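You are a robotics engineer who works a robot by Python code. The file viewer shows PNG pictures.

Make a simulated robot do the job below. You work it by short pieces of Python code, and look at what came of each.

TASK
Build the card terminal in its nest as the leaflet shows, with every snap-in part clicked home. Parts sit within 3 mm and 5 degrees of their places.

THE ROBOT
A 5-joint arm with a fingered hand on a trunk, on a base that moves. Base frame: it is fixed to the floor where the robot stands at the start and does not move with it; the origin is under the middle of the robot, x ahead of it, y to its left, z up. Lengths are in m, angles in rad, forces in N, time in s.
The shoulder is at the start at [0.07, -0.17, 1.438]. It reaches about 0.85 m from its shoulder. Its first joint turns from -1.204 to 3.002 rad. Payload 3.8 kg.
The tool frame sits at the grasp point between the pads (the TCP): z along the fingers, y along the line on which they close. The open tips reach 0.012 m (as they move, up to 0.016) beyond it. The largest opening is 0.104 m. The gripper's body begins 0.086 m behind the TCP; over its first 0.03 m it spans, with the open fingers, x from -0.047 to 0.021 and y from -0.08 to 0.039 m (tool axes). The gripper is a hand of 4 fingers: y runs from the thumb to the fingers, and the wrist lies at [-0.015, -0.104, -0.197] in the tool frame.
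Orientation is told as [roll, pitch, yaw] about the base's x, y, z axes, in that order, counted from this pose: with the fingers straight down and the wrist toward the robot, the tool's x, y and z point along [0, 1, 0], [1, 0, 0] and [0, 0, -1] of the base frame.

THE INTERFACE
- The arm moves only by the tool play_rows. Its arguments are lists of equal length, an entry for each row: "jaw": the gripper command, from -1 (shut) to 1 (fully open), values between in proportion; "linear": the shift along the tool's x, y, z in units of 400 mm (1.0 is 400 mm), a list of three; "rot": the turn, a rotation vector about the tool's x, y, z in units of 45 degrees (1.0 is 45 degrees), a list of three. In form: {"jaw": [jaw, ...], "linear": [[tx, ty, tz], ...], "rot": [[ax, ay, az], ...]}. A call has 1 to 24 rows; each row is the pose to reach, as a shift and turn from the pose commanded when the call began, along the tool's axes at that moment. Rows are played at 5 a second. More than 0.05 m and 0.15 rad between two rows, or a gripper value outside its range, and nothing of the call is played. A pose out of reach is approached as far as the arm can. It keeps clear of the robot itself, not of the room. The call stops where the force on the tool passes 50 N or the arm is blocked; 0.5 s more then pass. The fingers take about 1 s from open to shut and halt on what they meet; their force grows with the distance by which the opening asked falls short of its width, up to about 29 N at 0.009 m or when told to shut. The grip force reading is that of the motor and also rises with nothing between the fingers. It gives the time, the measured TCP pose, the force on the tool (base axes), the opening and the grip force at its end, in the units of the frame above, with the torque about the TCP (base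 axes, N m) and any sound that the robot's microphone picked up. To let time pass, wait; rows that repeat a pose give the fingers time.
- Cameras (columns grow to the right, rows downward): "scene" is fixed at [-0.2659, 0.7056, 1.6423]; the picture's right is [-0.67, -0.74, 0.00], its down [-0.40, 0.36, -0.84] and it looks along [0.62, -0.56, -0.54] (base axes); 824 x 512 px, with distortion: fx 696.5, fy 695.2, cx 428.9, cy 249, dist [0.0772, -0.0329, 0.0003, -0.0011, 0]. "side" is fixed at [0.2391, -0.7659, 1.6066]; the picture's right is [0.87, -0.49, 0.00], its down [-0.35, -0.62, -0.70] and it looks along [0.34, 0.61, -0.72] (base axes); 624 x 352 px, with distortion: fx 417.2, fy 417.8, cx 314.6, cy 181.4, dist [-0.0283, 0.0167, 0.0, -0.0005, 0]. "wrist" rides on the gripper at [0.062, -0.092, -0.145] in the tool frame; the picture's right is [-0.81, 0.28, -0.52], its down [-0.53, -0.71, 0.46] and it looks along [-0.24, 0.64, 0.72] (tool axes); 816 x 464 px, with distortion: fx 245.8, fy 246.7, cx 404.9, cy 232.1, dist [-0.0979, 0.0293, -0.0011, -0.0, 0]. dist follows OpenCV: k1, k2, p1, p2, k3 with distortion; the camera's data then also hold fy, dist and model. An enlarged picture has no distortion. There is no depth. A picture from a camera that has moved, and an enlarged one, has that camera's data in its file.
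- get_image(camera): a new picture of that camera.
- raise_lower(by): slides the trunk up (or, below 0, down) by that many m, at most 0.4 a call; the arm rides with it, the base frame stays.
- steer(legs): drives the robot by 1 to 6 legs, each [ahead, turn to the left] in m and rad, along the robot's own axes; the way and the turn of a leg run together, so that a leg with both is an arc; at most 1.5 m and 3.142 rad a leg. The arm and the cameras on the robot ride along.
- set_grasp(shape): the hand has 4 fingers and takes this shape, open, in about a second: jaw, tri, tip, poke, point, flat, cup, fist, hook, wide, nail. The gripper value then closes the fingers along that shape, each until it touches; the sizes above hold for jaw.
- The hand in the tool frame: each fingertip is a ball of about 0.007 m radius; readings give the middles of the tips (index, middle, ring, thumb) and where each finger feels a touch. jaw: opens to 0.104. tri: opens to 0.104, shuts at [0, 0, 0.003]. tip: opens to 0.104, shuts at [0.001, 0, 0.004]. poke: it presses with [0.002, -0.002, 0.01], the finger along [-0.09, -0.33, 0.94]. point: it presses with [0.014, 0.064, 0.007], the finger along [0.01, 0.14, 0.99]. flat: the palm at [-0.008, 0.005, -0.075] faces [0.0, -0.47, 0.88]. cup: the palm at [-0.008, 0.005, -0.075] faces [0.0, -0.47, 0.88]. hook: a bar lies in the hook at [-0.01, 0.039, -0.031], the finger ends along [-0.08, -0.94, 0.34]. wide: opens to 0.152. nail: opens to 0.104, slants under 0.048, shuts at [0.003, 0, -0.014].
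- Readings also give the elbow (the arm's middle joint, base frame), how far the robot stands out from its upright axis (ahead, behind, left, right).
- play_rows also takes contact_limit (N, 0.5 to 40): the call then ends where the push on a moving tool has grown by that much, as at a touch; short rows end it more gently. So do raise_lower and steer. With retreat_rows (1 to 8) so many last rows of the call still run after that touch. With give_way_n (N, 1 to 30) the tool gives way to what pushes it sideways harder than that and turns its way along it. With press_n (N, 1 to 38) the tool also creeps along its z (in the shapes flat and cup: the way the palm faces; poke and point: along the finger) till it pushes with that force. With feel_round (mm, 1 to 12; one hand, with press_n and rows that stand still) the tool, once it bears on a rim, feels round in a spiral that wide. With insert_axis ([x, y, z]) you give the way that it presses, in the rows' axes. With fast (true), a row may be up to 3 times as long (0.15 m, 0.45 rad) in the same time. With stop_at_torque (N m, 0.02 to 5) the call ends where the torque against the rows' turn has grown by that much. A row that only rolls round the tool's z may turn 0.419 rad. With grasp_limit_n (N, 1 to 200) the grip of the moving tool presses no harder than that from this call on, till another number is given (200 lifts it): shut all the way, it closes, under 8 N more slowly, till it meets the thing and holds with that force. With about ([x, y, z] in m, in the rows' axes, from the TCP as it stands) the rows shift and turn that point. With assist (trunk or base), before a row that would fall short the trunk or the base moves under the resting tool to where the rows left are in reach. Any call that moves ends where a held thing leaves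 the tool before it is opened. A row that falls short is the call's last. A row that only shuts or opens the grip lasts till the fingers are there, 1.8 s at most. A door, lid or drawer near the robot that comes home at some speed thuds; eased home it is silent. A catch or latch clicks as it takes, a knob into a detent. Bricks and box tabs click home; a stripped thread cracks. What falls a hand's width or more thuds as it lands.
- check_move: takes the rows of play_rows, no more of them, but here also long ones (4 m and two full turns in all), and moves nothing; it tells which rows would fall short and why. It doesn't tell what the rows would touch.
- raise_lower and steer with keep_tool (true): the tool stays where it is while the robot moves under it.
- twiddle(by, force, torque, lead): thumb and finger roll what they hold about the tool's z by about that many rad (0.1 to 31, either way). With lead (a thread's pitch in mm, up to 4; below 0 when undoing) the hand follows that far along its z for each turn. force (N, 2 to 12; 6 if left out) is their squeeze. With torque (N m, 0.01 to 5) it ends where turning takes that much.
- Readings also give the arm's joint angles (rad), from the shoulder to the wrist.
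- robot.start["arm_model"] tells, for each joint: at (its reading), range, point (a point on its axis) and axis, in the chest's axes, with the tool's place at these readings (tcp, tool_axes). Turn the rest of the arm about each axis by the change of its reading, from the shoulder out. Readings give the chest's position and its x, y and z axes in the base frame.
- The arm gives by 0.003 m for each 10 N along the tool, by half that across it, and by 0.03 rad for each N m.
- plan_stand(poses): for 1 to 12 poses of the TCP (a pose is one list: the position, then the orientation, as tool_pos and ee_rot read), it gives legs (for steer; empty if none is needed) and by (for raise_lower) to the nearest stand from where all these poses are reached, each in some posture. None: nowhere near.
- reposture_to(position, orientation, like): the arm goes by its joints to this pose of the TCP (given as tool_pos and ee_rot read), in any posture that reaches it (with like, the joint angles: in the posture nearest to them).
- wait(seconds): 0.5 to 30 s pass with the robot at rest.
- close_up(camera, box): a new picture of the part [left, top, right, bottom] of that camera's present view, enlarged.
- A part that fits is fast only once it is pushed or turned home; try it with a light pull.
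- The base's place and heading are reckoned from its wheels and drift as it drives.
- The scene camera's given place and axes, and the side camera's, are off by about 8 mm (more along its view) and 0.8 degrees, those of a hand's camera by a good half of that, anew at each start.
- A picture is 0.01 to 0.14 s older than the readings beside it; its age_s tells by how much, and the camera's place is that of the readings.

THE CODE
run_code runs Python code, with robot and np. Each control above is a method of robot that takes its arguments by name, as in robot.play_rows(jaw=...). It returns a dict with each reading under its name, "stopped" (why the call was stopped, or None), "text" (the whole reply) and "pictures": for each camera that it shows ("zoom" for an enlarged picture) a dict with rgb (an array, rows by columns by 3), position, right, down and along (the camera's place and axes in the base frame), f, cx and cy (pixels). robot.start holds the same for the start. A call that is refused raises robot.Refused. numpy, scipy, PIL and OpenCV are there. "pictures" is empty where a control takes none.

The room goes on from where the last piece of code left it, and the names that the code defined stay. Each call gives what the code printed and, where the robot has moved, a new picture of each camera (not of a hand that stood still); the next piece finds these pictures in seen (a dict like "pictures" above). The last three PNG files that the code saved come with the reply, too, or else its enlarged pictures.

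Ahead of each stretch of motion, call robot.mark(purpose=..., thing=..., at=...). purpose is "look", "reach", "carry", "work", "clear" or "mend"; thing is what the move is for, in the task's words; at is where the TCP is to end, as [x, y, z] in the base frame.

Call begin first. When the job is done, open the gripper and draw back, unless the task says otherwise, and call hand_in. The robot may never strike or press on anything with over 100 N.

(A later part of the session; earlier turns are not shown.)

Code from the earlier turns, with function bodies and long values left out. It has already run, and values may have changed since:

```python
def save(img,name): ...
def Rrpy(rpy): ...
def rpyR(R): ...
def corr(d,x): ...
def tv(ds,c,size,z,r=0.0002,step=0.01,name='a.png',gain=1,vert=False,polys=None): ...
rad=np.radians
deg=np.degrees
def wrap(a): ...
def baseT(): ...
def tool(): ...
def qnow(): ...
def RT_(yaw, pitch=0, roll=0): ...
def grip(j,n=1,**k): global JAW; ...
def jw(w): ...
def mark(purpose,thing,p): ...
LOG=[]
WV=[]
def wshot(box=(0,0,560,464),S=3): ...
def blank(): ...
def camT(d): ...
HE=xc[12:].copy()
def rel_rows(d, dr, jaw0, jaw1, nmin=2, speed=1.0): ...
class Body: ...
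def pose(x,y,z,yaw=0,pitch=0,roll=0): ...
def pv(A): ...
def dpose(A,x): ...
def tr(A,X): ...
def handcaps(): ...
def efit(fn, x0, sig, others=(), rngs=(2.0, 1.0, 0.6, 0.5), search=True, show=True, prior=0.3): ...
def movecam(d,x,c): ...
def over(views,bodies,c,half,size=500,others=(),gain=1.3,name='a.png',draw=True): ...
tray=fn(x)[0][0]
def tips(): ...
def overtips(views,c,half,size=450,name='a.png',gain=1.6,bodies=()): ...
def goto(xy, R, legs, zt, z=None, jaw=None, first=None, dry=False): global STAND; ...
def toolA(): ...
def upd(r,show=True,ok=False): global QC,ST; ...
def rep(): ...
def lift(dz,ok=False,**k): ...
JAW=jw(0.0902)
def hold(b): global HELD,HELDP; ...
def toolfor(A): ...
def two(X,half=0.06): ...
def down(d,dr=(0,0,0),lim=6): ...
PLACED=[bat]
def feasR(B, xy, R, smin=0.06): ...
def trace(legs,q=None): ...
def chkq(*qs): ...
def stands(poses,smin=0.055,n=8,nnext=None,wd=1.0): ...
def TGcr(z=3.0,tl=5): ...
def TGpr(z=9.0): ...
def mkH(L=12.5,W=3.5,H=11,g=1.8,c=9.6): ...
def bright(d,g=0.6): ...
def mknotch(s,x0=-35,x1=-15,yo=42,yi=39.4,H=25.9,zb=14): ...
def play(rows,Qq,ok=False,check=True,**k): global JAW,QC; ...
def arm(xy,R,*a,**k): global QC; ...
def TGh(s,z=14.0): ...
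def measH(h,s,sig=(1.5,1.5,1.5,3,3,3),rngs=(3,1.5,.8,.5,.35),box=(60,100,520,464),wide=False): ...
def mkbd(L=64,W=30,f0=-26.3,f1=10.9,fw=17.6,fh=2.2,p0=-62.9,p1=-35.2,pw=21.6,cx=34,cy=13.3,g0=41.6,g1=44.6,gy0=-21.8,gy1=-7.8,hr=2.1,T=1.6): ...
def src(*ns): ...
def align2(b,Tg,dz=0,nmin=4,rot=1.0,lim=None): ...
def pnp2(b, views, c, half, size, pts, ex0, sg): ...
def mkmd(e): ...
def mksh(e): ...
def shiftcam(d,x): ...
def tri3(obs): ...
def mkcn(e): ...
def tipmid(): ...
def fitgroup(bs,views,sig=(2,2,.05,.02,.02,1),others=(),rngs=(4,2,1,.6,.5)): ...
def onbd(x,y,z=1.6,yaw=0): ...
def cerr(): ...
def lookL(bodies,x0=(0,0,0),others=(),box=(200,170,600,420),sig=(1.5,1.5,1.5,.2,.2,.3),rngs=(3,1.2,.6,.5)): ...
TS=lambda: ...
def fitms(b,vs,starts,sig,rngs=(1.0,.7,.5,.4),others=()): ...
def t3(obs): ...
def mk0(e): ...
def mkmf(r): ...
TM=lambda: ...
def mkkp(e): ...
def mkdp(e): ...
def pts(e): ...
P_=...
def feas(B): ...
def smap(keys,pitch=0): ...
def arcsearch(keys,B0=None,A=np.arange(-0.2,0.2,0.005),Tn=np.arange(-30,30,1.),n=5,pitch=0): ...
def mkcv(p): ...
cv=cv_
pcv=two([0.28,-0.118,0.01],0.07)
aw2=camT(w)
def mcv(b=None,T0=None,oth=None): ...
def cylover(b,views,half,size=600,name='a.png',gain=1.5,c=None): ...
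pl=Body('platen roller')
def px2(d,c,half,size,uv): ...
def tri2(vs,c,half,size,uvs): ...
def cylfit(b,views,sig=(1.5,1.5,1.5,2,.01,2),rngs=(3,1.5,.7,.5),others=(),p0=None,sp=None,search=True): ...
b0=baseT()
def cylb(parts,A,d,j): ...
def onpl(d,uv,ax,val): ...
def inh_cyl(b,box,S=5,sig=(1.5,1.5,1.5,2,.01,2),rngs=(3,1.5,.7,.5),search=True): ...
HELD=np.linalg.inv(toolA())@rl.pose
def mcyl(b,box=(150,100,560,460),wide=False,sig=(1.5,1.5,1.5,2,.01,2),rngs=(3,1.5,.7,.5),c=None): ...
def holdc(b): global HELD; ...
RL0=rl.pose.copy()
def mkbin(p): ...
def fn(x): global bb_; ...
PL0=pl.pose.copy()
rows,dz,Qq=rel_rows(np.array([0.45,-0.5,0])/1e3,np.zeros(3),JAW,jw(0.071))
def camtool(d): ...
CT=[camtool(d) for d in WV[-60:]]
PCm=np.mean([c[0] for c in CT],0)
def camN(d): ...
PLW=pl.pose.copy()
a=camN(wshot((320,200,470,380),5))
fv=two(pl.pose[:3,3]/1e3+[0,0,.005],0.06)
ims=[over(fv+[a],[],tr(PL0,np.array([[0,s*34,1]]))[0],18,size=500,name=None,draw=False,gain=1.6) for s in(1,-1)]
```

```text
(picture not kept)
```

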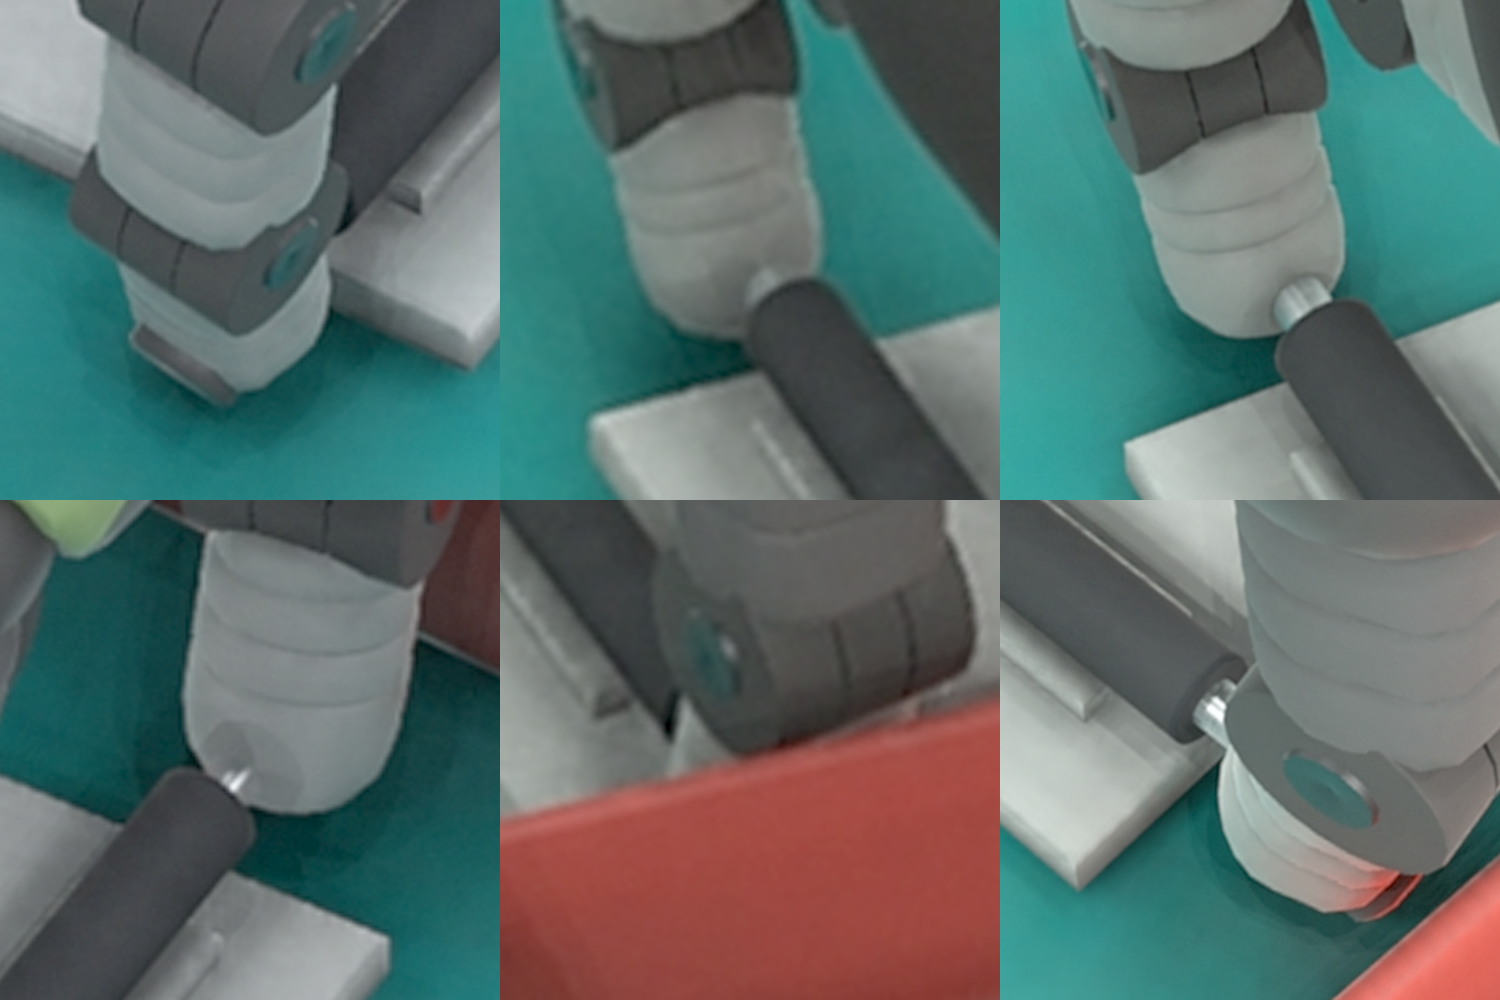

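```python
blank()
def mkpc(p):
    L,W,h,t,r,s0,s1,sw=p;b=Body('paper cover');x0=-L/2;x1=L/2;y=W/2
    for z in(0,-h):
        b.seg((x0+.5,-y,z),(x1-r,-y,z)).seg((x0+.5,y,z),(x1-r,y,z)).seg((x1,-y+r,z),(x1,y-r,z))
        for s in(1,-1):
            for a in rad(np.array([18,36,54,72])):
                c=np.array([x1-r+r*np.cos(a),s*(y-r+r*np.sin(a)),z]);tt=np.array([-np.sin(a),s*np.cos(a),0])*.4;b.seg(c-tt,c+tt)
    b.seg((x0,-y+.5,0),(x0,y-.5,0)).seg((x0,-y+3,-t),(x0,y-3,-t))
    for s in(1,-1): b.seg((x0,s*y,-.7),(x0,s*y,-h+.7))
    b.rect(s0,s1,-sw,sw,0,.5)
    b.occ(x0,x1-r,-y,y,-t,0).occ(x0,x1,-y+r,y-r,-t,0).occ(x0,x1-r,y-2.5,y,-h,0).occ(x0,x1-r,-y,-y+2.5,-h,0).occ(x1-2.5,x1,-y+r,y-r,-h,0)
    for s in(1,-1): b.occ(x1-r,x1-r*.3,s*(y-r),s*(y-r*.3),-h,0)
    return b
def px2c(d,c,half,size,uv): return px2(d,c,half,size,uv)
vv_=[pcv[1],aw2]
X1=tri2(vv_,[280,-118,8],65,640,[(160,171),(78,303)]);X2=tri2(vv_,[280,-118,8],65,640,[(563,208),(349,162)]);print(X1,X2)
mm=(X1[0]+X2[0])/2;dv=X2[0]-X1[0];yaw_=deg(np.arctan2(-dv[0],dv[1]));print(np.linalg.norm(dv),yaw_)
APC=pose(*mm,yaw_)@pose(29.7,0,0);print(pv(APC))
pp0=np.array([59.4,84,14,3,8.4,-22,-19.5,30.])
def fn(x):
    global pc
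    pc=mkpc(pp0+x[6:14]);pc.pose=dpose(APC,x[:6]);return [pc],[pcv[1],movecam(aw2,x[14:],np.array([0.28,-0.118,0.]))]
xx=efit(fn,np.zeros(20),[2,2,2,.1,.1,1.5]+[1,.3,2,.1,.3,2,2,1]+[1,1,1,.1,.1,.1],[],rngs=(4,2,1,.6,.5))
_,vv=fn(xx);print(pv(pc.pose),(pp0+xx[6:14]).round(2),xx[14:].round(2))
over(vv+[pcv[0]],[pc],[280,-118,8],65,size=640,gain=2.2)
```

```text
(array([293.31, -71.08,  16.75]), np.float64(0.27)) (array([ 327.37, -147.53,   16.5 ]), np.float64(0.08))
83.69437615515156 -155.98607419439227
[ 283.21 -121.39   16.62 -155.99    0.      0.  ]
fit [((327, 299), 'inl 265', '0.03'), ((325, 208), 'inl 201', '0.02')] sd [1.18 0.72 1.23 0.13 0.14 0.16 0.23 0.2  0.13 0.17 0.41 0.12 0.12 0.31 1.08 1.15 0.95 0.13 0.14 0.14]
[ 283.39 -121.03   16.92 -156.26   -0.05    0.05] [ 59.28  83.85  16.42   3.     8.36 -21.87 -19.62  29.9 ] [ 0.1   0.08 -0.07  0.04 -0.02 -0.  ]
at 736 s; pictures: z.png, a.png
```

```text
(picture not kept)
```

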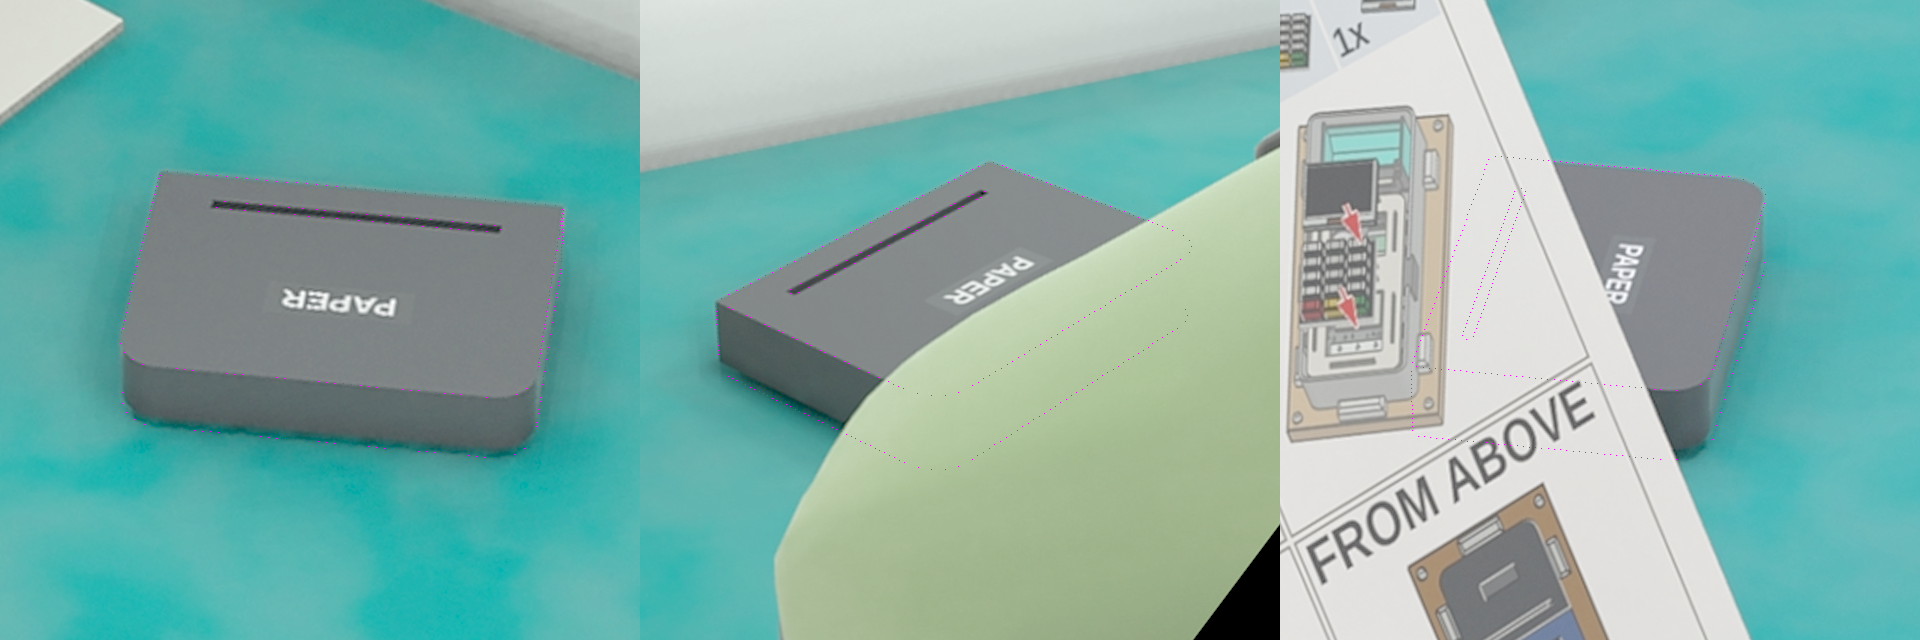

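```python
blank()
ppar=pp0+xx[6:14];ppar[2]=14;ppar[1]=84;A_=pc.pose.copy();pc=mkpc(ppar);pc.pose=A_;PC0=A_.copy()
cxy=pc.pose[:2,3]/1e3
for nm,ps in [('pick24',[(cxy,RT_(23.7))]),('pick114',[(cxy,RT_(113.7))]),('pick114 -15',[(cxy,RT_(113.7,-15))]),('pick24+plat',[(cxy,RT_(23.7)),((0.049,0),RT_(90))]),('pick114+plat',[(cxy,RT_(113.7)),((0.049,0),RT_(90))]),('pick24+place180',[(cxy,RT_(23.7)),((0.068,0),RT_(180))]),('place180',[((0.068,0),RT_(180))])]:
    print(nm);stands(ps,smin=0.05,n=5)
b0=baseT();print(b0[:2],deg(b0[2]))
```

```text
pick24
Traceback (most recent call last):
  File "code381", line 5, in <module>
    print(nm);stands(ps,smin=0.05,n=5)
              ~~~~~~^^^^^^^^^^^^^^^^^^
  File "code24", line 14, in tcost
    return CT[i,j,k]
           ~~^^^^^^^
TypeError: list indices must be integers or slices, not tuple
at 736 s; pictures: z.png
```

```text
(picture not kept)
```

```python
blank()
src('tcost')
def tcost(A,B):
    A=np.atleast_2d(A)[:,None];B=B[None];dx=B[...,0]-A[...,0];dy=B[...,1]-A[...,1];t=wrap(B[...,2]-A[...,2]);h=A[...,2]+t/2
    L=dx*np.cos(h)+dy*np.sin(h);e=np.abs(-dx*np.sin(h)+dy*np.cos(h));one=1.5+np.hypot(L/0.15,t/0.5)+np.where(e<0.015,e*30,99)
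    D=np.hypot(dx,dy);g=np.arctan2(dy,dx);two_=np.minimum(*[3.5+D/0.15+(np.abs(wrap(g+k-A[...,2]))+np.abs(wrap(B[...,2]-g-k)))/0.5 for k in(0,np.pi)])
    return np.minimum(one,two_)
for nm,ps in [('pick24',[(cxy,RT_(23.7))]),('pick114',[(cxy,RT_(113.7))]),('pick114 -15',[(cxy,RT_(113.7,-15))]),('pick24+plat',[(cxy,RT_(23.7)),((0.049,0),RT_(90))]),('pick114+plat',[(cxy,RT_(113.7)),((0.049,0),RT_(90))]),('pick24+place180',[(cxy,RT_(23.7)),((0.068,0),RT_(180))]),('place180',[((0.068,0),RT_(180))])]:
    print(nm);stands(ps,smin=0.05,n=5)
b0=baseT();print(b0[:2],deg(b0[2]))
```

```text
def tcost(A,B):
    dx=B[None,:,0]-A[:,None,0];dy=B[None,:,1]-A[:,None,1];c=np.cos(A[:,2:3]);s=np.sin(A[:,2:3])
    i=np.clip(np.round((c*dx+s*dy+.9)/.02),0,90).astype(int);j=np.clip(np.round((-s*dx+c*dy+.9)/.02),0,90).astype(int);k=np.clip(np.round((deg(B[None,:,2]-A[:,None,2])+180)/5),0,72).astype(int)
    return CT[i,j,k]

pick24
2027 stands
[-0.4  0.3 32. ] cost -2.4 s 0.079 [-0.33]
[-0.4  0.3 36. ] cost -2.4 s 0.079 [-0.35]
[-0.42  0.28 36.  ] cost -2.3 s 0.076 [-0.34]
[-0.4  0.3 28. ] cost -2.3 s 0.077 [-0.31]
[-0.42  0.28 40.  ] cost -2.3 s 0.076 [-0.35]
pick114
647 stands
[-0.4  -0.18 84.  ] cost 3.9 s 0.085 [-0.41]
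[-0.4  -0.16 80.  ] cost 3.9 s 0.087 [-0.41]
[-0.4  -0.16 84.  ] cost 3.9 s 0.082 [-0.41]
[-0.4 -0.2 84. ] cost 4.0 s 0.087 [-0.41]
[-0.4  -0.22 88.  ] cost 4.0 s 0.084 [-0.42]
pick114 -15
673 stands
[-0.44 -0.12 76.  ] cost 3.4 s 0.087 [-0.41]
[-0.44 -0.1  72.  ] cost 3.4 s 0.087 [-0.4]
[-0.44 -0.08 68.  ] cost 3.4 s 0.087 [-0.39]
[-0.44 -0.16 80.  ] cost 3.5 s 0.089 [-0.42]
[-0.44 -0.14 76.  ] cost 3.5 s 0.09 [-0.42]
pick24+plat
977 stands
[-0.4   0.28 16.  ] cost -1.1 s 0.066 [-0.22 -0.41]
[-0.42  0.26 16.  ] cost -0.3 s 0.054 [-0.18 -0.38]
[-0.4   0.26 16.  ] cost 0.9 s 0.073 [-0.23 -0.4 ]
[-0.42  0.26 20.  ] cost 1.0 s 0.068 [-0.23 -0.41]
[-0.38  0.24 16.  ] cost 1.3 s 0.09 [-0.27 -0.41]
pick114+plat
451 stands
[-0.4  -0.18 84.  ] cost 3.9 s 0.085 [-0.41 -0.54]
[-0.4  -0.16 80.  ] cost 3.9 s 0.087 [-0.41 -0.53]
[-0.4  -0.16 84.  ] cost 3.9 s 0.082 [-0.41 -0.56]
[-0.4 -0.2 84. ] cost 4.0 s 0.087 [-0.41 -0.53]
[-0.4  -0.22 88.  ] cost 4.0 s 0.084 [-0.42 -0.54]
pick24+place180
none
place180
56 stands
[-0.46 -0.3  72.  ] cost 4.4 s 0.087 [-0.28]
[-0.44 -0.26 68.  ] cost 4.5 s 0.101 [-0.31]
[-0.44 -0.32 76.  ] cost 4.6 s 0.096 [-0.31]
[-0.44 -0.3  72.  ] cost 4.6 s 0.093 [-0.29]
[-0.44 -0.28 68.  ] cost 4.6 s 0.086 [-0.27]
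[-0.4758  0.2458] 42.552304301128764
at 736 s; pictures: z.png
```

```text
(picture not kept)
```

```python
blank()
P_['pck']=(tuple(cxy),23.7);P_['pcp']=((0.0685,0),90)
B1=arcsearch(['plp9','pck','pcp'],A=np.arange(0.04,0.13,0.005),Tn=np.arange(-36,-12,1.),n=8)
def feasP(B,XY,R,smin=0.055):
    # many points, one stand
    c,s=np.cos(B[2]),np.sin(B[2]);Bs=np.c_[B[0]-XY[:,0],B[1]-XY[:,1],np.full(len(XY),B[2])];ok,Q,s_,z=feasR(Bs,(0,0),R,smin);return np.where(ok&(Q[:,2]>0.5)&(Q[:,2]<2.35),s_,0),z
U,V=np.meshgrid(np.arange(-0.08,0.31,0.03),np.arange(-0.36,-0.07,0.03),indexing='ij');XY=np.c_[U.ravel(),V.ravel()]
np.set_printoptions(linewidth=200)
for ph in (70,80,95):
    S=np.minimum(feasP(B1,XY,RT_(ph))[0],feasP(B1,XY,RT_(ph-90))[0]).reshape(U.shape);print(ph,'v',(V[0]*1e3).round(0))
    for u,r in zip(U[::-1,0],S[::-1]):
        if r.max()>0: print(int(round(u*1e3)),(r*1e3).round(0).astype(int))
tv(two([0.08,-0.2,0.0],0.22),(0.08,-0.2),(0.46,0.42),0.0,r=0.0006,step=0.05,name='a.png')
```

```text
0.085 -27.0 [-0.402  0.287 15.552] 0.059
0.08 -26.0 [-0.407  0.285 16.552] 0.059
0.09 -28.0 [-0.398  0.288 14.552] 0.059
0.075 -26.0 [-0.411  0.282 16.552] 0.055
0.08 -27.0 [-0.407  0.284 15.552] 0.055
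0.07 -25.0 [-0.416  0.281 17.552] 0.055
0.085 -28.0 [-0.402  0.286 14.552] 0.055
0.065 -24.0 [-0.42   0.279 18.552] 0.055
70 v [-360. -330. -300. -270. -240. -210. -180. -150. -120.  -90.]
100 [ 0  0  0  0  0 75  0  0  0  0]
70 [ 0  0  0  0 71 69 63 58  0  0]
80 v [-360. -330. -300. -270. -240. -210. -180. -150. -120.  -90.]
130 [ 0  0  0  0  0  0 60 78 78 74]
100 [ 0  0  0  0  0 62 81 77 72 67]
70 [ 0  0  0  0  0  0  0  0  0 60]
95 v [-360. -330. -300. -270. -240. -210. -180. -150. -120.  -90.]
160 [ 0  0  0  0  0  0  0  0  0 64]
130 [ 0  0  0  0  0  0  0 63 78 88]
at 736 s; pictures: z.png, a.png
```

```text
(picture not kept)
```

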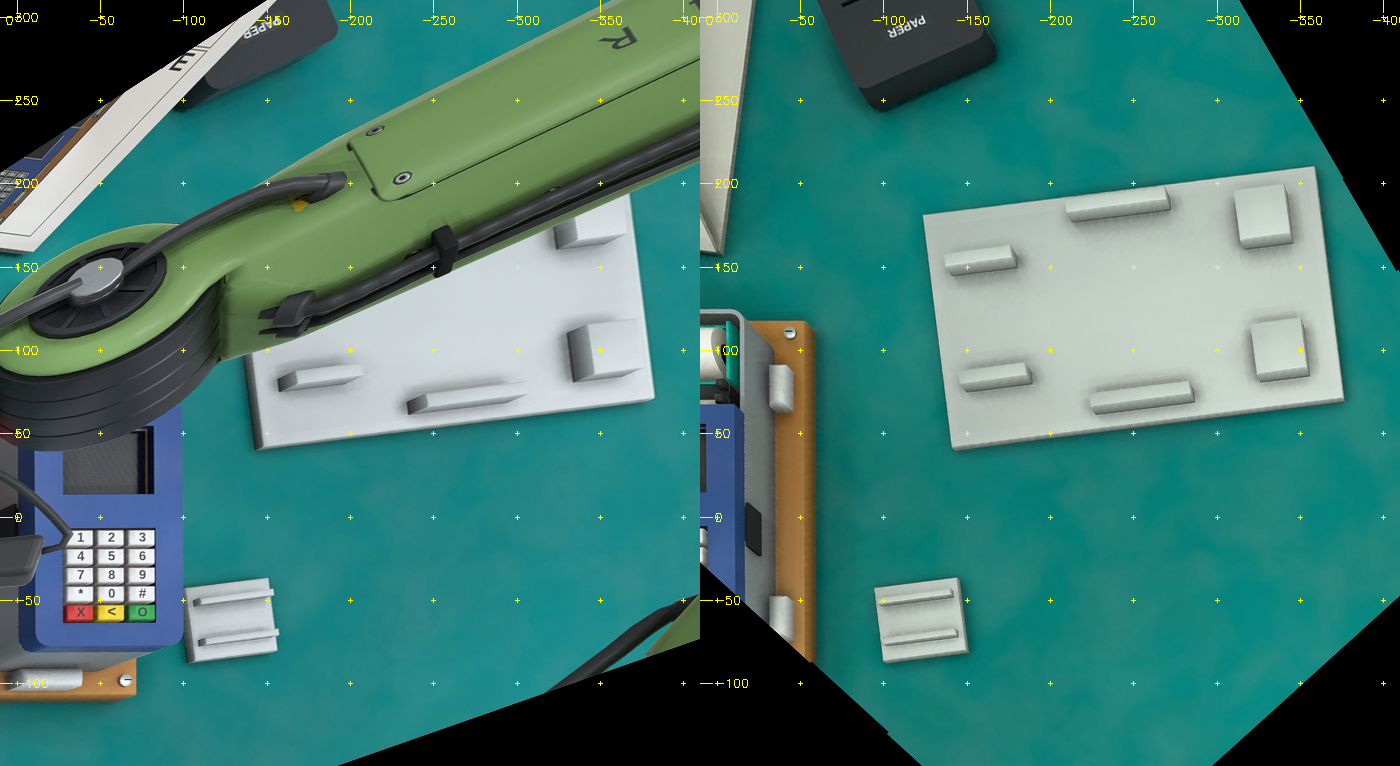

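```python
blank()
HELDP=np.array([np.r_[tr(HELD,np.array([[0,y,0.]]))[0]/1e3,0.005] for y in(-28,0,28)]);H0=HELD.copy()
Tp=tray.pose@pose(48.8,0,28);mark('carry','platen roller',toolfor(Tp@pose(0,0,4))[0])
lift(0.012)
a=camN(wshot((320,200,470,380),5));pl.pose=toolA()@HELD;cylfit(pl,[a],sig=(1.,.5,.7,1,.01,1),rngs=(2,1.5,.7,.5));holdc(pl);print(pv(HELD),ST['touch'])
p_,R_=toolfor(Tp);print(p_,deg(rpyR(R_)))
legs=[[0.085,rad(-26.5)]];trace(legs);goto(p_[:2],R_,legs,0.07,dry=True)
```

```text
t=736.9 tcp [-51.  315.8  21.2] rpy [-0.17  0.06 90.05] F [-0.4, 0.1, 0.2] w 0.0609 gf 5.3  
fit [((75, 75), 'inl 74', '0.02')] sd [0.33 0.49 0.77 0.75 0.02 0.34]
platen roller [-49.23 315.13  18.21  -0.4   -0.    -0.94] [ 3.95 26.92  1.91 33.09]
[  -1.73   -0.67    3.03 -179.55   -0.17  179.12] [[-0.0002, 0.0324, 0.0033], None, None, [-0.0008, -0.0342, 0.0031]]
[0.0477 0.0011 0.041 ] [-0.0895 -0.8475 90.668 ]
hand track [[-0.03, 0.28], [-0.01, 0.24], [0.0, 0.2], [0.01, 0.16]]
clear arm-first 0.087 drive-first 0.107 pre 0.117 z end 0.071 rows 6 q [-1.07  1.95  1.6   0.66  0.81] via [0.05 0.19]
at 737 s; pictures: scene, wrist, side, z.png
```

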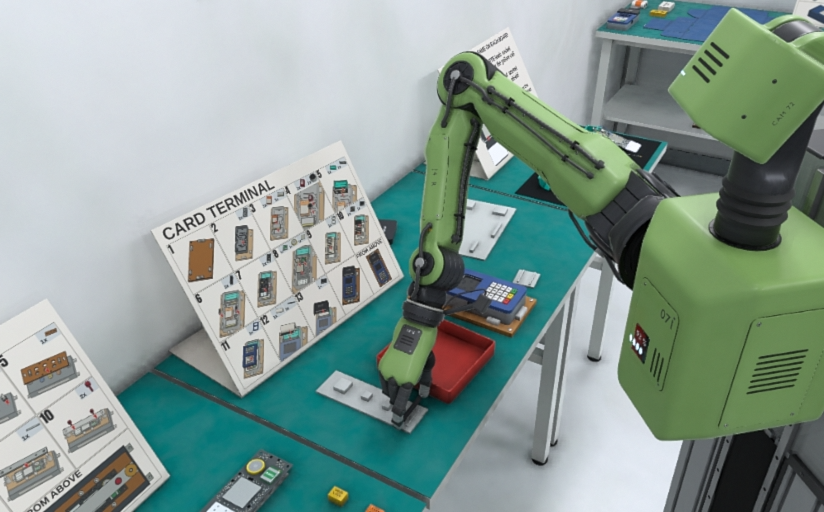

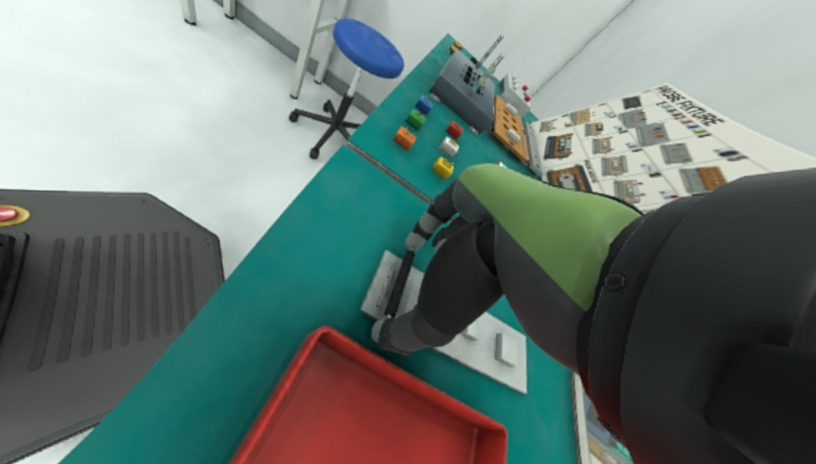

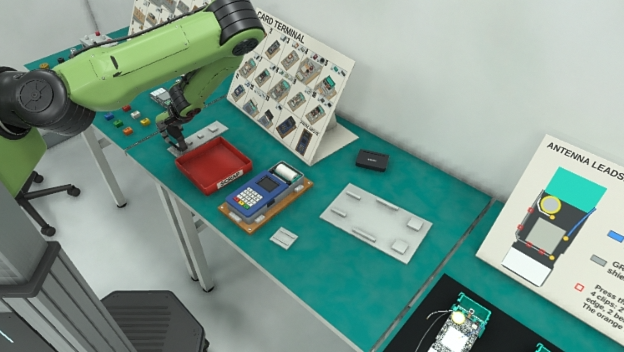

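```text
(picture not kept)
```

```python
blank()
goto(p_[:2],R_,legs,0.068,z=0.060,first='drive');print(ST['touch'])
rlo=Body('rollocc');rlo.occ(-12,12,-28.5,28.5,-12,12);rlo.pose=RL0.copy();PLACED.append(rlo)
vs=mcyl(pl,wide=True,box=(200,100,560,460),sig=(1.5,1.5,1.5,1,.01,1));cylover(pl,vs,45,600)
```

```text
clear arm-first 0.086 drive-first 0.106 pre 0.115 z end 0.069 rows 6 q [-1.07  1.95  1.6   0.66  0.81] via [0.05 0.19]
base [-0.4     0.2926] 15.9 None
t=743.1 tcp [47.6  1.2 60.5] rpy [-0.11 -0.52 90.51] F [-0.1, -0.7, -0.2] w 0.0609 gf 5.2  
[[-0.0001, 0.0323, 0.0047], None, None, [-0.0008, -0.0341, 0.0033]]
tray [ 0.48  0.28 10.02  0.22  0.09 -0.03]
fit [((870, 807), 'inl 765', '0.04')] sd [0.05 0.05 0.1  0.06 0.06 0.03]
cam moved [2.13 2.33 1.62 0.18 0.26 0.3 ]
tcp moved by [2.13 2.33 1.62] turn [0.18 0.26 0.3 ]
fit [((69, 69), 'inl 67', '0.02'), ((64, 62), 'inl 60', '0.13'), ((78, 78), 'inl 74', '0.07')] sd [0.13 0.22 0.24 0.57 0.02 0.34]
platen roller [50.39  3.86 59.27  0.27  0.06 -0.31] [ 3.95 26.92  1.91 33.09]
in shell [49.84  3.36 49.33  0.05 -0.03 -0.28]
at 743 s; pictures: scene, wrist, side, z.png, a.png
```

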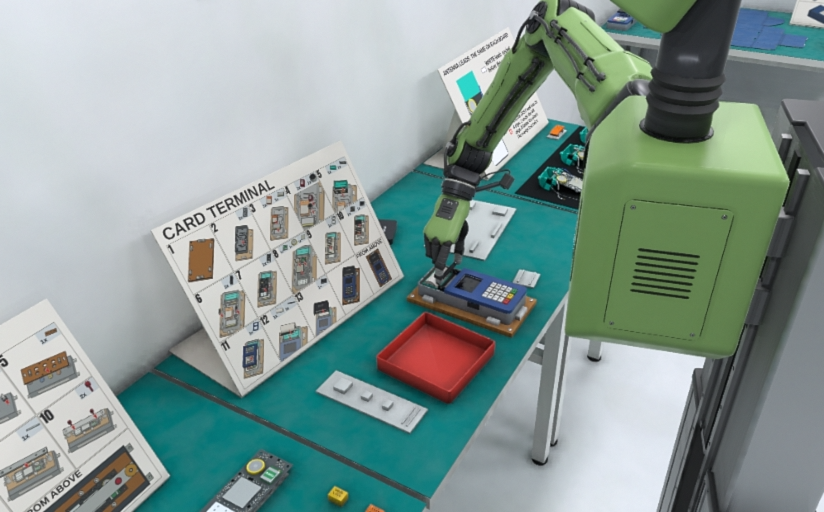

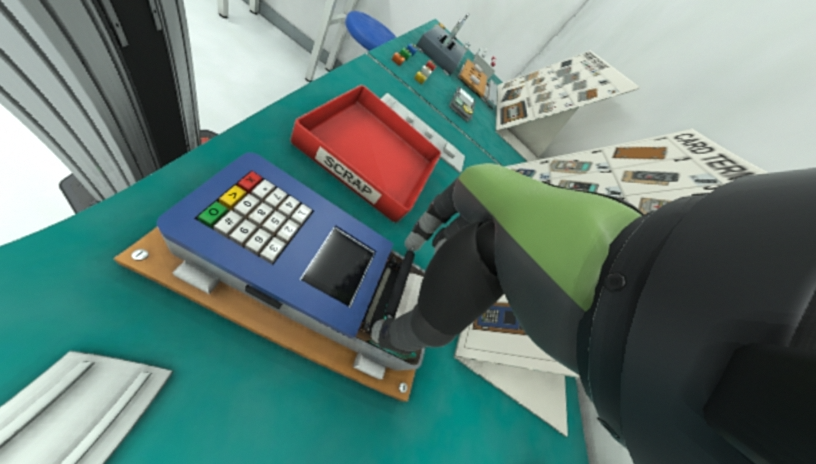

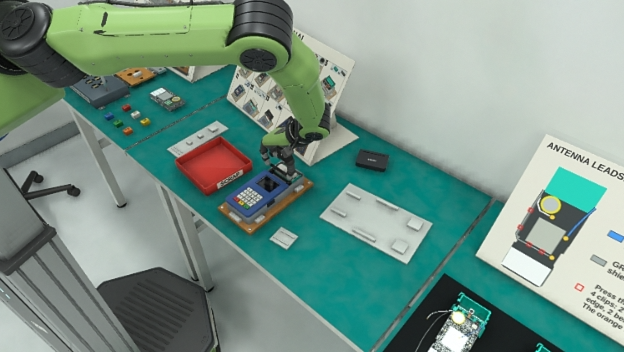

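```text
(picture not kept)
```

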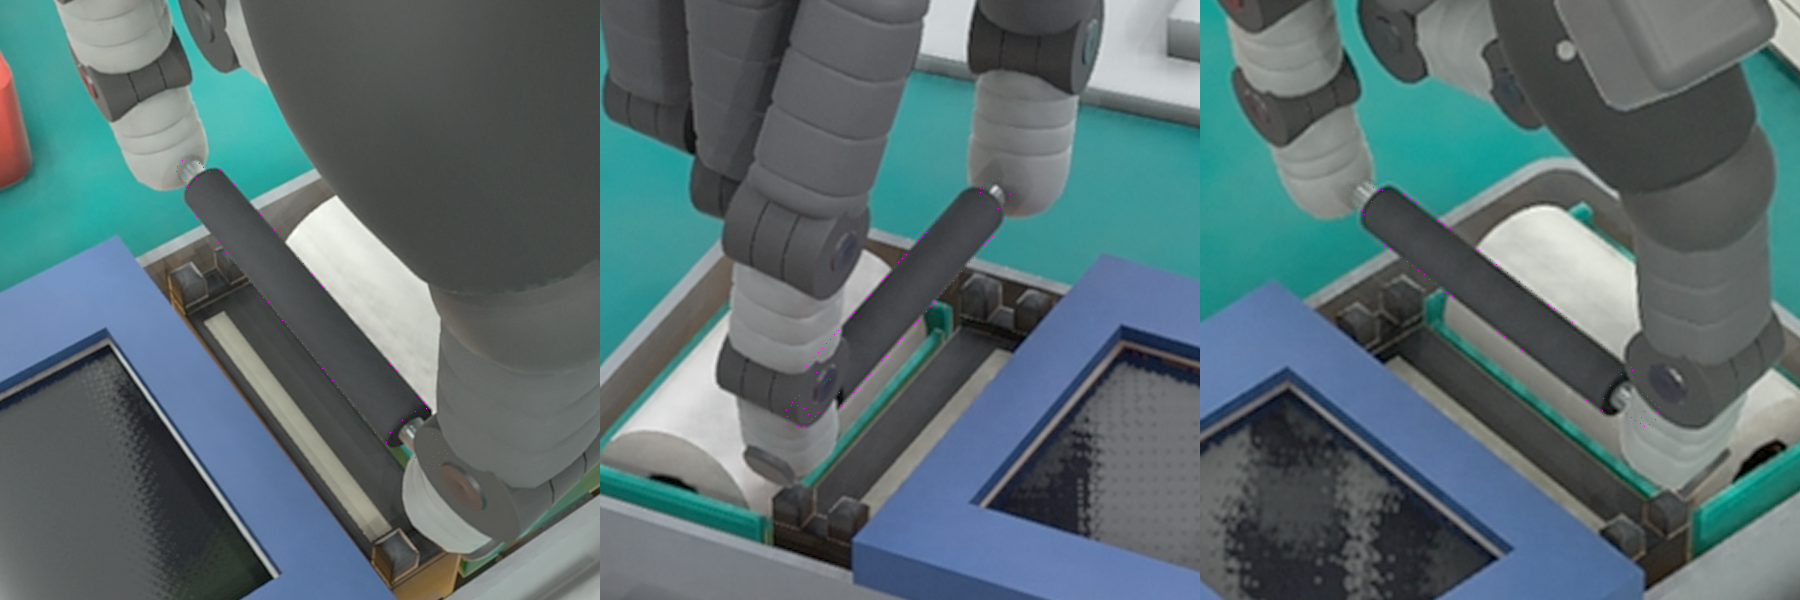

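```python
blank()
def mkfk(p):
    b=Body('forks');g,o,y0,y1,z1,z2,zf=p
    for sy in(1,-1):
        for sx in(1,-1):
            ya,yb=sorted([sy*y0,sy*y1]);xa,xb=sorted([sx*g,sx*o])
            for x_ in(xa,xb):
                for y_ in(ya,yb): b.seg((x_,y_,zf+.5),(x_,y_,z1-.3))
            xm=(xa+xb)/2
            for y_ in(ya,yb): b.seg((xa+.3,y_,z1+.3*(z2-z1)/(xm-xa)),(xm-.3,y_,z2-.3*(z2-z1)/(xm-xa))).seg((xb-.3,y_,z1+.3*(z2-z1)/(xm-xa)),(xm+.3,y_,z2-.3*(z2-z1)/(xm-xa)))
            b.seg((xm,ya+.3,z2),(xm,yb-.3,z2));b.occ(xa+.2,xb-.2,ya+.2,yb-.2,20,z1)
    return b
fk_=mkfk([2.4,6.8,29,33,29.5,31.7,26]);fk_.pose=tray.pose@pose(48.9,0,0)
plo=Body('o');plo.occ(-4,4,-27,27,-4,4);plo.pose=pl.pose
ims=[over(vs,[fk_],tr(tray.pose,np.array([[49,s*31,29]]))[0],12,size=500,name=None,gain=2.4,others=[cv,tray]) for s in(1,-1)];save(np.vstack(ims),'a.png')
```

```text
at 743 s; pictures: z.png, a.png
```

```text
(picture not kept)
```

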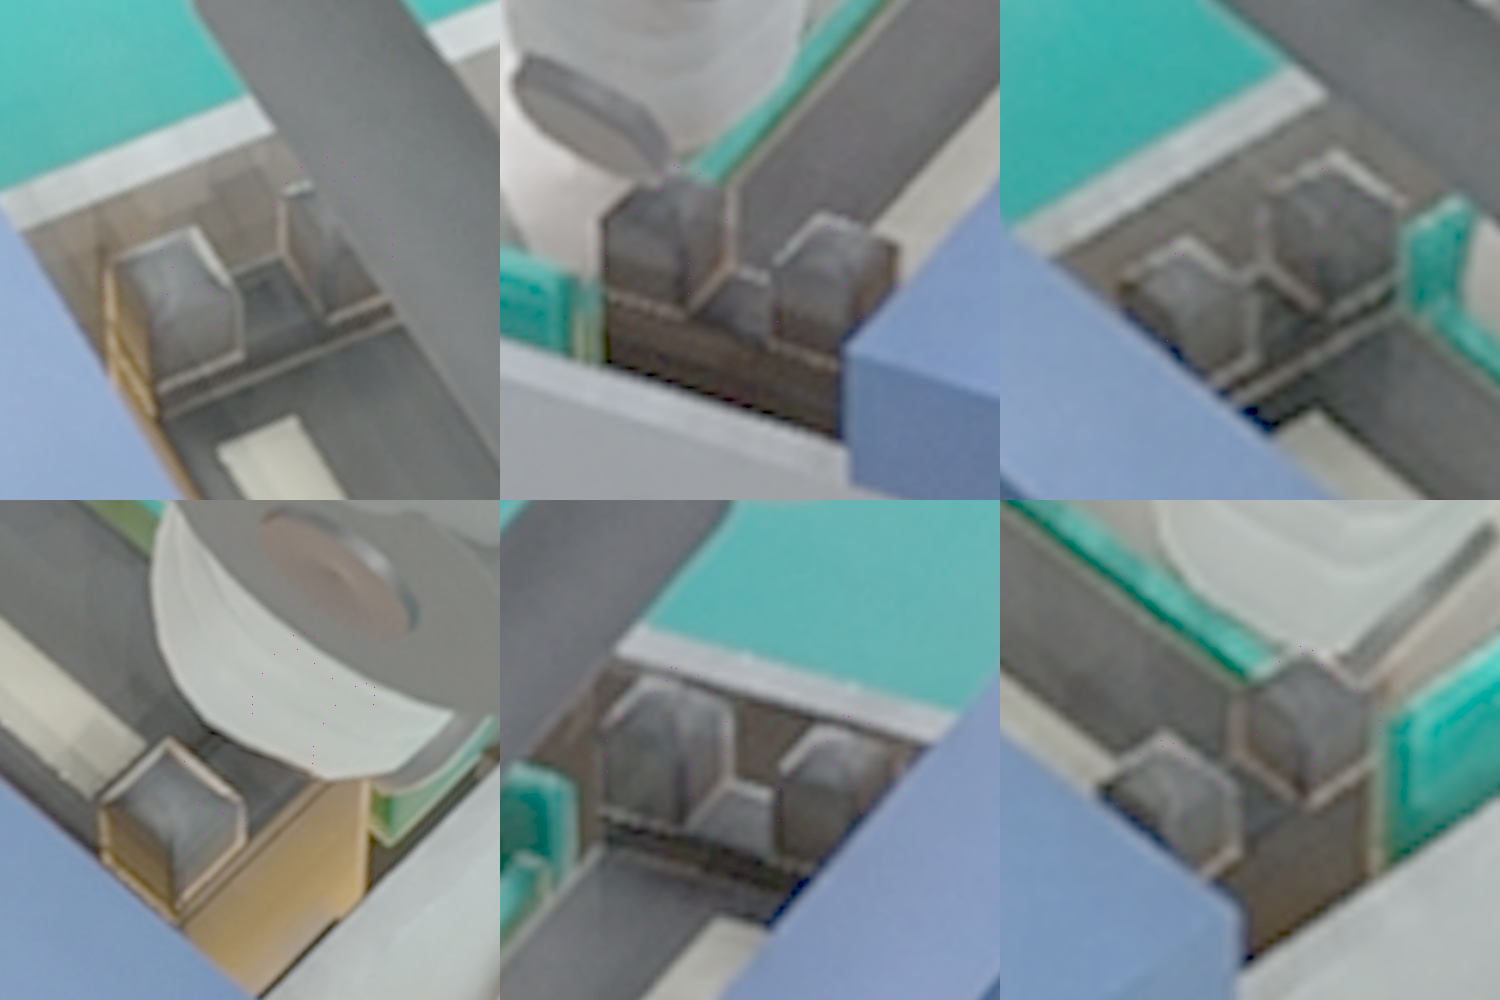

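```python
blank()
fp0=np.array([2.4,6.8,29,33,29.3,31.2,26]);AF=tray.pose@pose(48.9,0,0)
def fn(x):
    global fk_
    fk_=mkfk(fp0+x[2:]);fk_.pose=AF@pose(x[0],x[1],0);return [fk_],vs
xf_=efit(fn,np.zeros(9),[.6,.5,.3,.3,.4,.4,.6,.6,.01],[cv,tray,plo],rngs=(1,.7,.5,.4),search=False);print(48.9+xf_[0],xf_[1],fp0+xf_[2:])
XS=48.9+xf_[0];assert abs(XS-48.9)<0.7
holdc(pl);Tp=tray.pose@pose(XS,0,28)
align2(pl,Tp,dz=8.0,lim=2)
vs=mcyl(pl,box=(200,100,560,460),sig=(1,1,1,1,.01,1),rngs=(2,1,.7,.5));print(ST['touch'])
```

```text
fit [((22, 19), 'inl 12', '0.12'), ((45, 39), 'inl 28', '0.13'), ((40, 31), 'inl 15', '0.27')] sd [0.1  0.15 0.13 0.16 0.3  0.17 0.55 0.38 0.02]
49.13432721613574 0.14532675136506212 [ 2.2863  7.0449 29.0696 32.8072 29.2881 31.1302 26.    ]
align by [ -0.73  -3.38 -13.33] [ 0.28  0.03 -0.05]
t=745.5 tcp [50.3  0.1 48.3] rpy [-0.06 -0.97 90.87] F [-0.6, -0.2, -0.1] w 0.0609 gf 4.7  
tray [ 0.49  0.29 10.02  0.22  0.09 -0.03]
fit [((851, 774), 'inl 723', '0.04')] sd [0.04 0.05 0.1  0.06 0.06 0.03]
cam moved [-0.61  1.8  -0.12  0.04  0.24 -0.05]
tcp moved by [-0.61  1.8  -0.12] turn [ 0.04  0.24 -0.05]
fit [((80, 79), 'inl 74', '0.04'), ((64, 63), 'inl 38', '0.20'), ((76, 75), 'inl 73', '0.08')] sd [0.14 0.28 0.26 0.55 0.02 0.31]
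platen roller [50.07  1.33 45.72  0.56  0.12  0.59] [ 3.95 26.92  1.91 33.09]
in shell [49.53  0.84 35.78  0.34  0.03  0.62]
[[0.0006, 0.032, 0.004], None, None, [-0.0001, -0.0344, 0.003]]
at 746 s; pictures: scene, wrist, side, z.png
```

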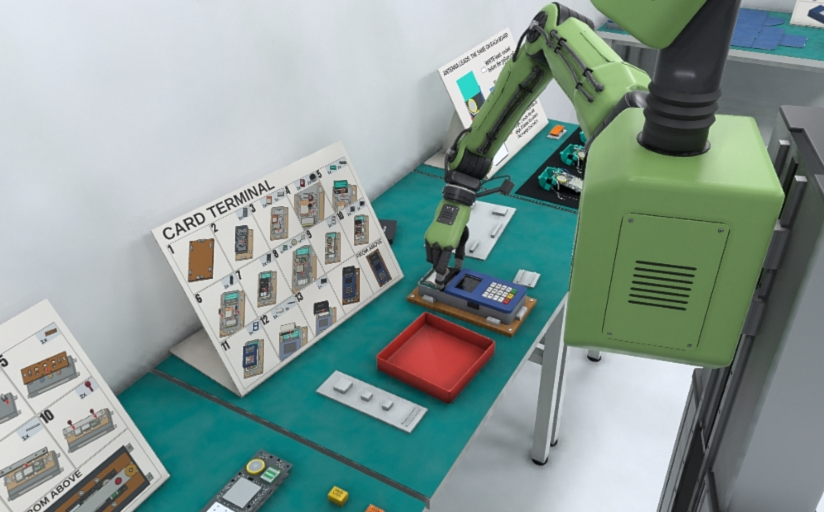

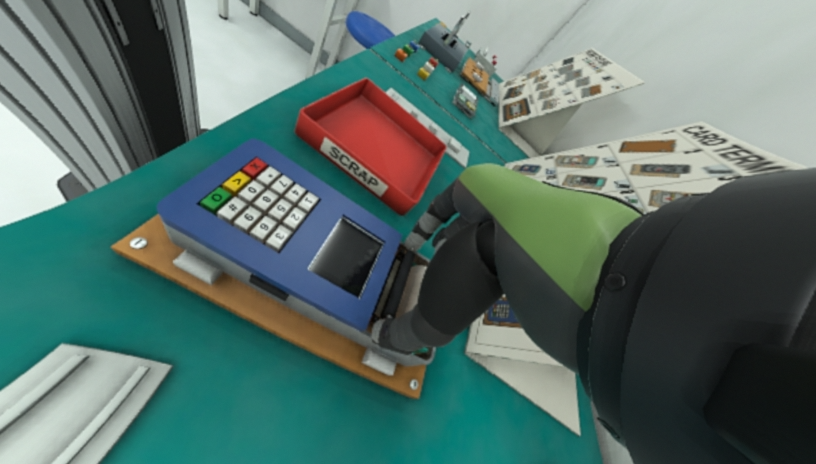

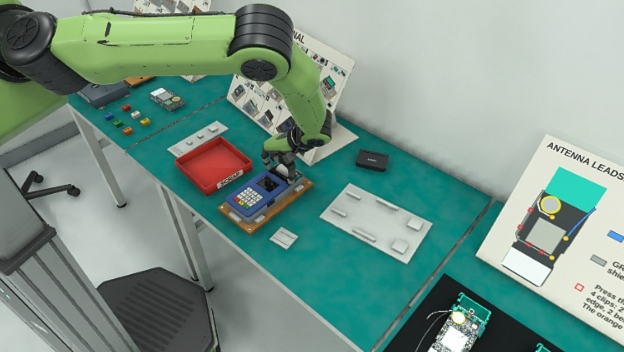

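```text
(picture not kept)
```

```python
blank()
holdc(pl)
down([-0.4,-0.8,-4.0],dr=(-0.4,0,-0.25),lim=2);print(ST['touch'])
vs=mcyl(pl,box=(200,100,560,460),sig=(1,1,1,1,.01,1),rngs=(2,1,.7,.5));cylover(pl,vs,45,600,gain=1.8)
```

```text
t=747.3 tcp [49.5  2.5 45.6] rpy [-0.11 -0.74 90.82] F [0.4, -0.2, 0.6] w 0.0609 gf 4.4 the force on the tool changed by as much as was asked; the commanded pose is now the measured one 
[[-0.0004, 0.0328, 0.0053], None, None, [-0.0012, -0.0352, 0.0043]]
tray [ 0.53  0.35 10.01  0.18  0.08 -0.03]
fit [((868, 801), 'inl 742', '0.04')] sd [0.03 0.05 0.09 0.06 0.06 0.03]
cam moved [-0.13 -0.19  0.44  0.09  0.25  0.07]
tcp moved by [-0.13 -0.19  0.44] turn [0.09 0.25 0.07]
fit [((77, 77), 'inl 76', '0.04'), ((66, 62), 'inl 54', '0.06'), ((77, 77), 'inl 74', '0.14')] sd [0.17 0.26 0.31 0.52 0.02 0.3 ]
platen roller [49.11  0.52 42.43  0.8   0.05  0.92] [ 3.95 26.92  1.91 33.09]
in shell [48.54 -0.   32.49  0.62 -0.03  0.95]
at 747 s; pictures: scene, wrist, side, z.png, a.png
```

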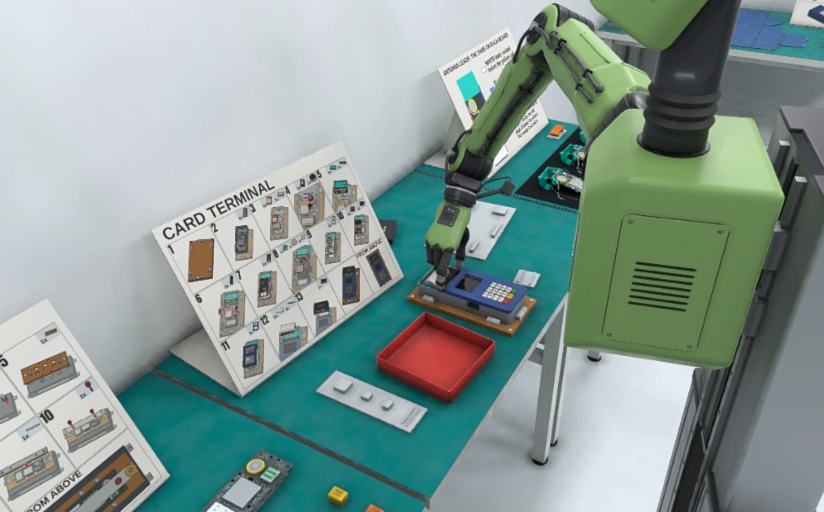

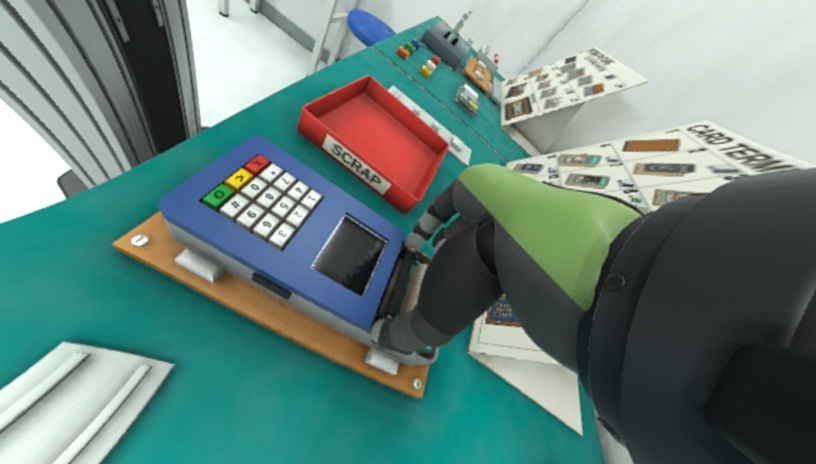

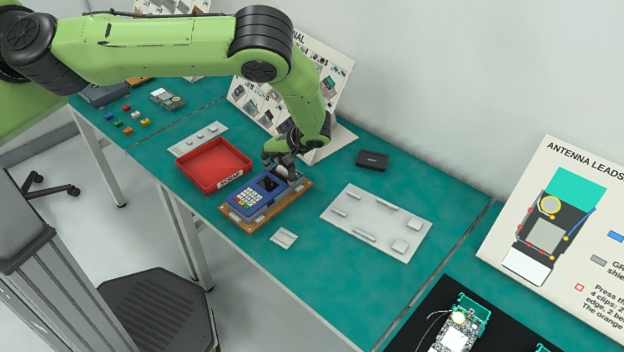

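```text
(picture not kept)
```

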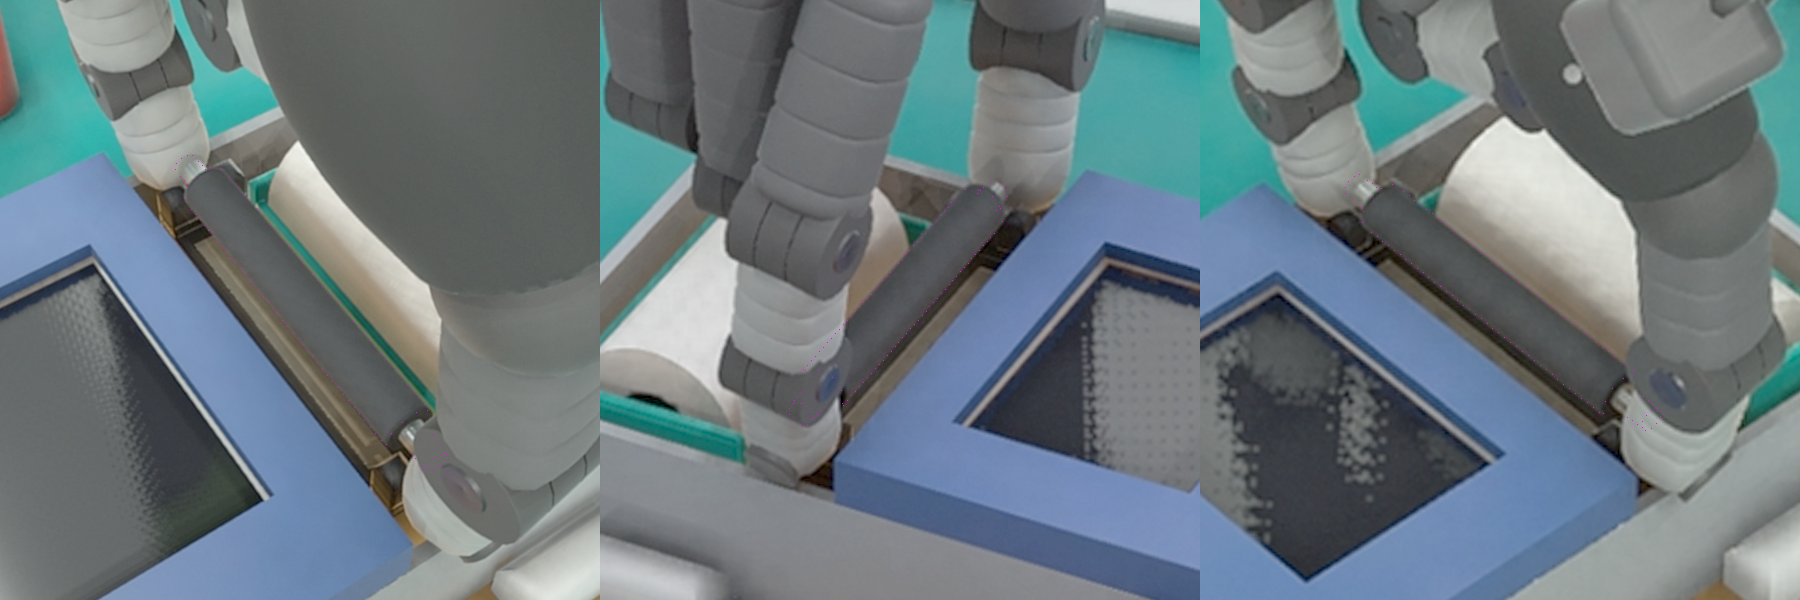

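```python
blank()
mark('clear','platen roller',tool()[0]+[0,0,0.014])
grip(jw(0.071),1);print(ST.get('touch'))
lift(0.014);hold(None);QC=qnow()
pl.pose=tray.pose@pose(48.8,0,28);holdc(pl)
vs=mcyl(pl,box=(200,100,560,460),sig=(1,1,1.5,1,.01,1),rngs=(2,1,.7,.5));cylover(pl,vs,45,600,gain=1.8)
```

```text
t=748.4 tcp [49.5  2.3 45.7] rpy [-0.06 -0.74 90.84] F [1.0, -0.3, 0.6] w 0.0698 gf 0.0  {'mean force': [-0.25, -0.12, 0.51]}
None
t=749.3 tcp [48.4  1.  61.1] rpy [-0.17 -0.52 90.78] F [0.6, 0.3, 0.2] w 0.0701 gf 0.1  
tray [ 0.58  0.36 10.01  0.16  0.08 -0.03]
fit [((880, 810), 'inl 769', '0.04')] sd [0.05 0.05 0.09 0.06 0.06 0.03]
cam moved [ 0.43  0.14 -0.33  0.1   0.21  0.03]
tcp moved by [ 0.43  0.14 -0.33] turn [0.1  0.21 0.03]
fit [((91, 91), 'inl 88', '0.07'), ((88, 84), 'inl 70', '0.08'), ((97, 90), 'inl 75', '0.08')] sd [0.07 0.11 0.12 0.25 0.02 0.17]
platen roller [49.75  0.42 37.2   0.11  0.08 -0.09] [ 3.95 26.92  1.91 33.09]
in shell [49.13 -0.09 27.26 -0.05  0.   -0.06]
at 749 s; pictures: scene, wrist, side, z.png, a.png
```

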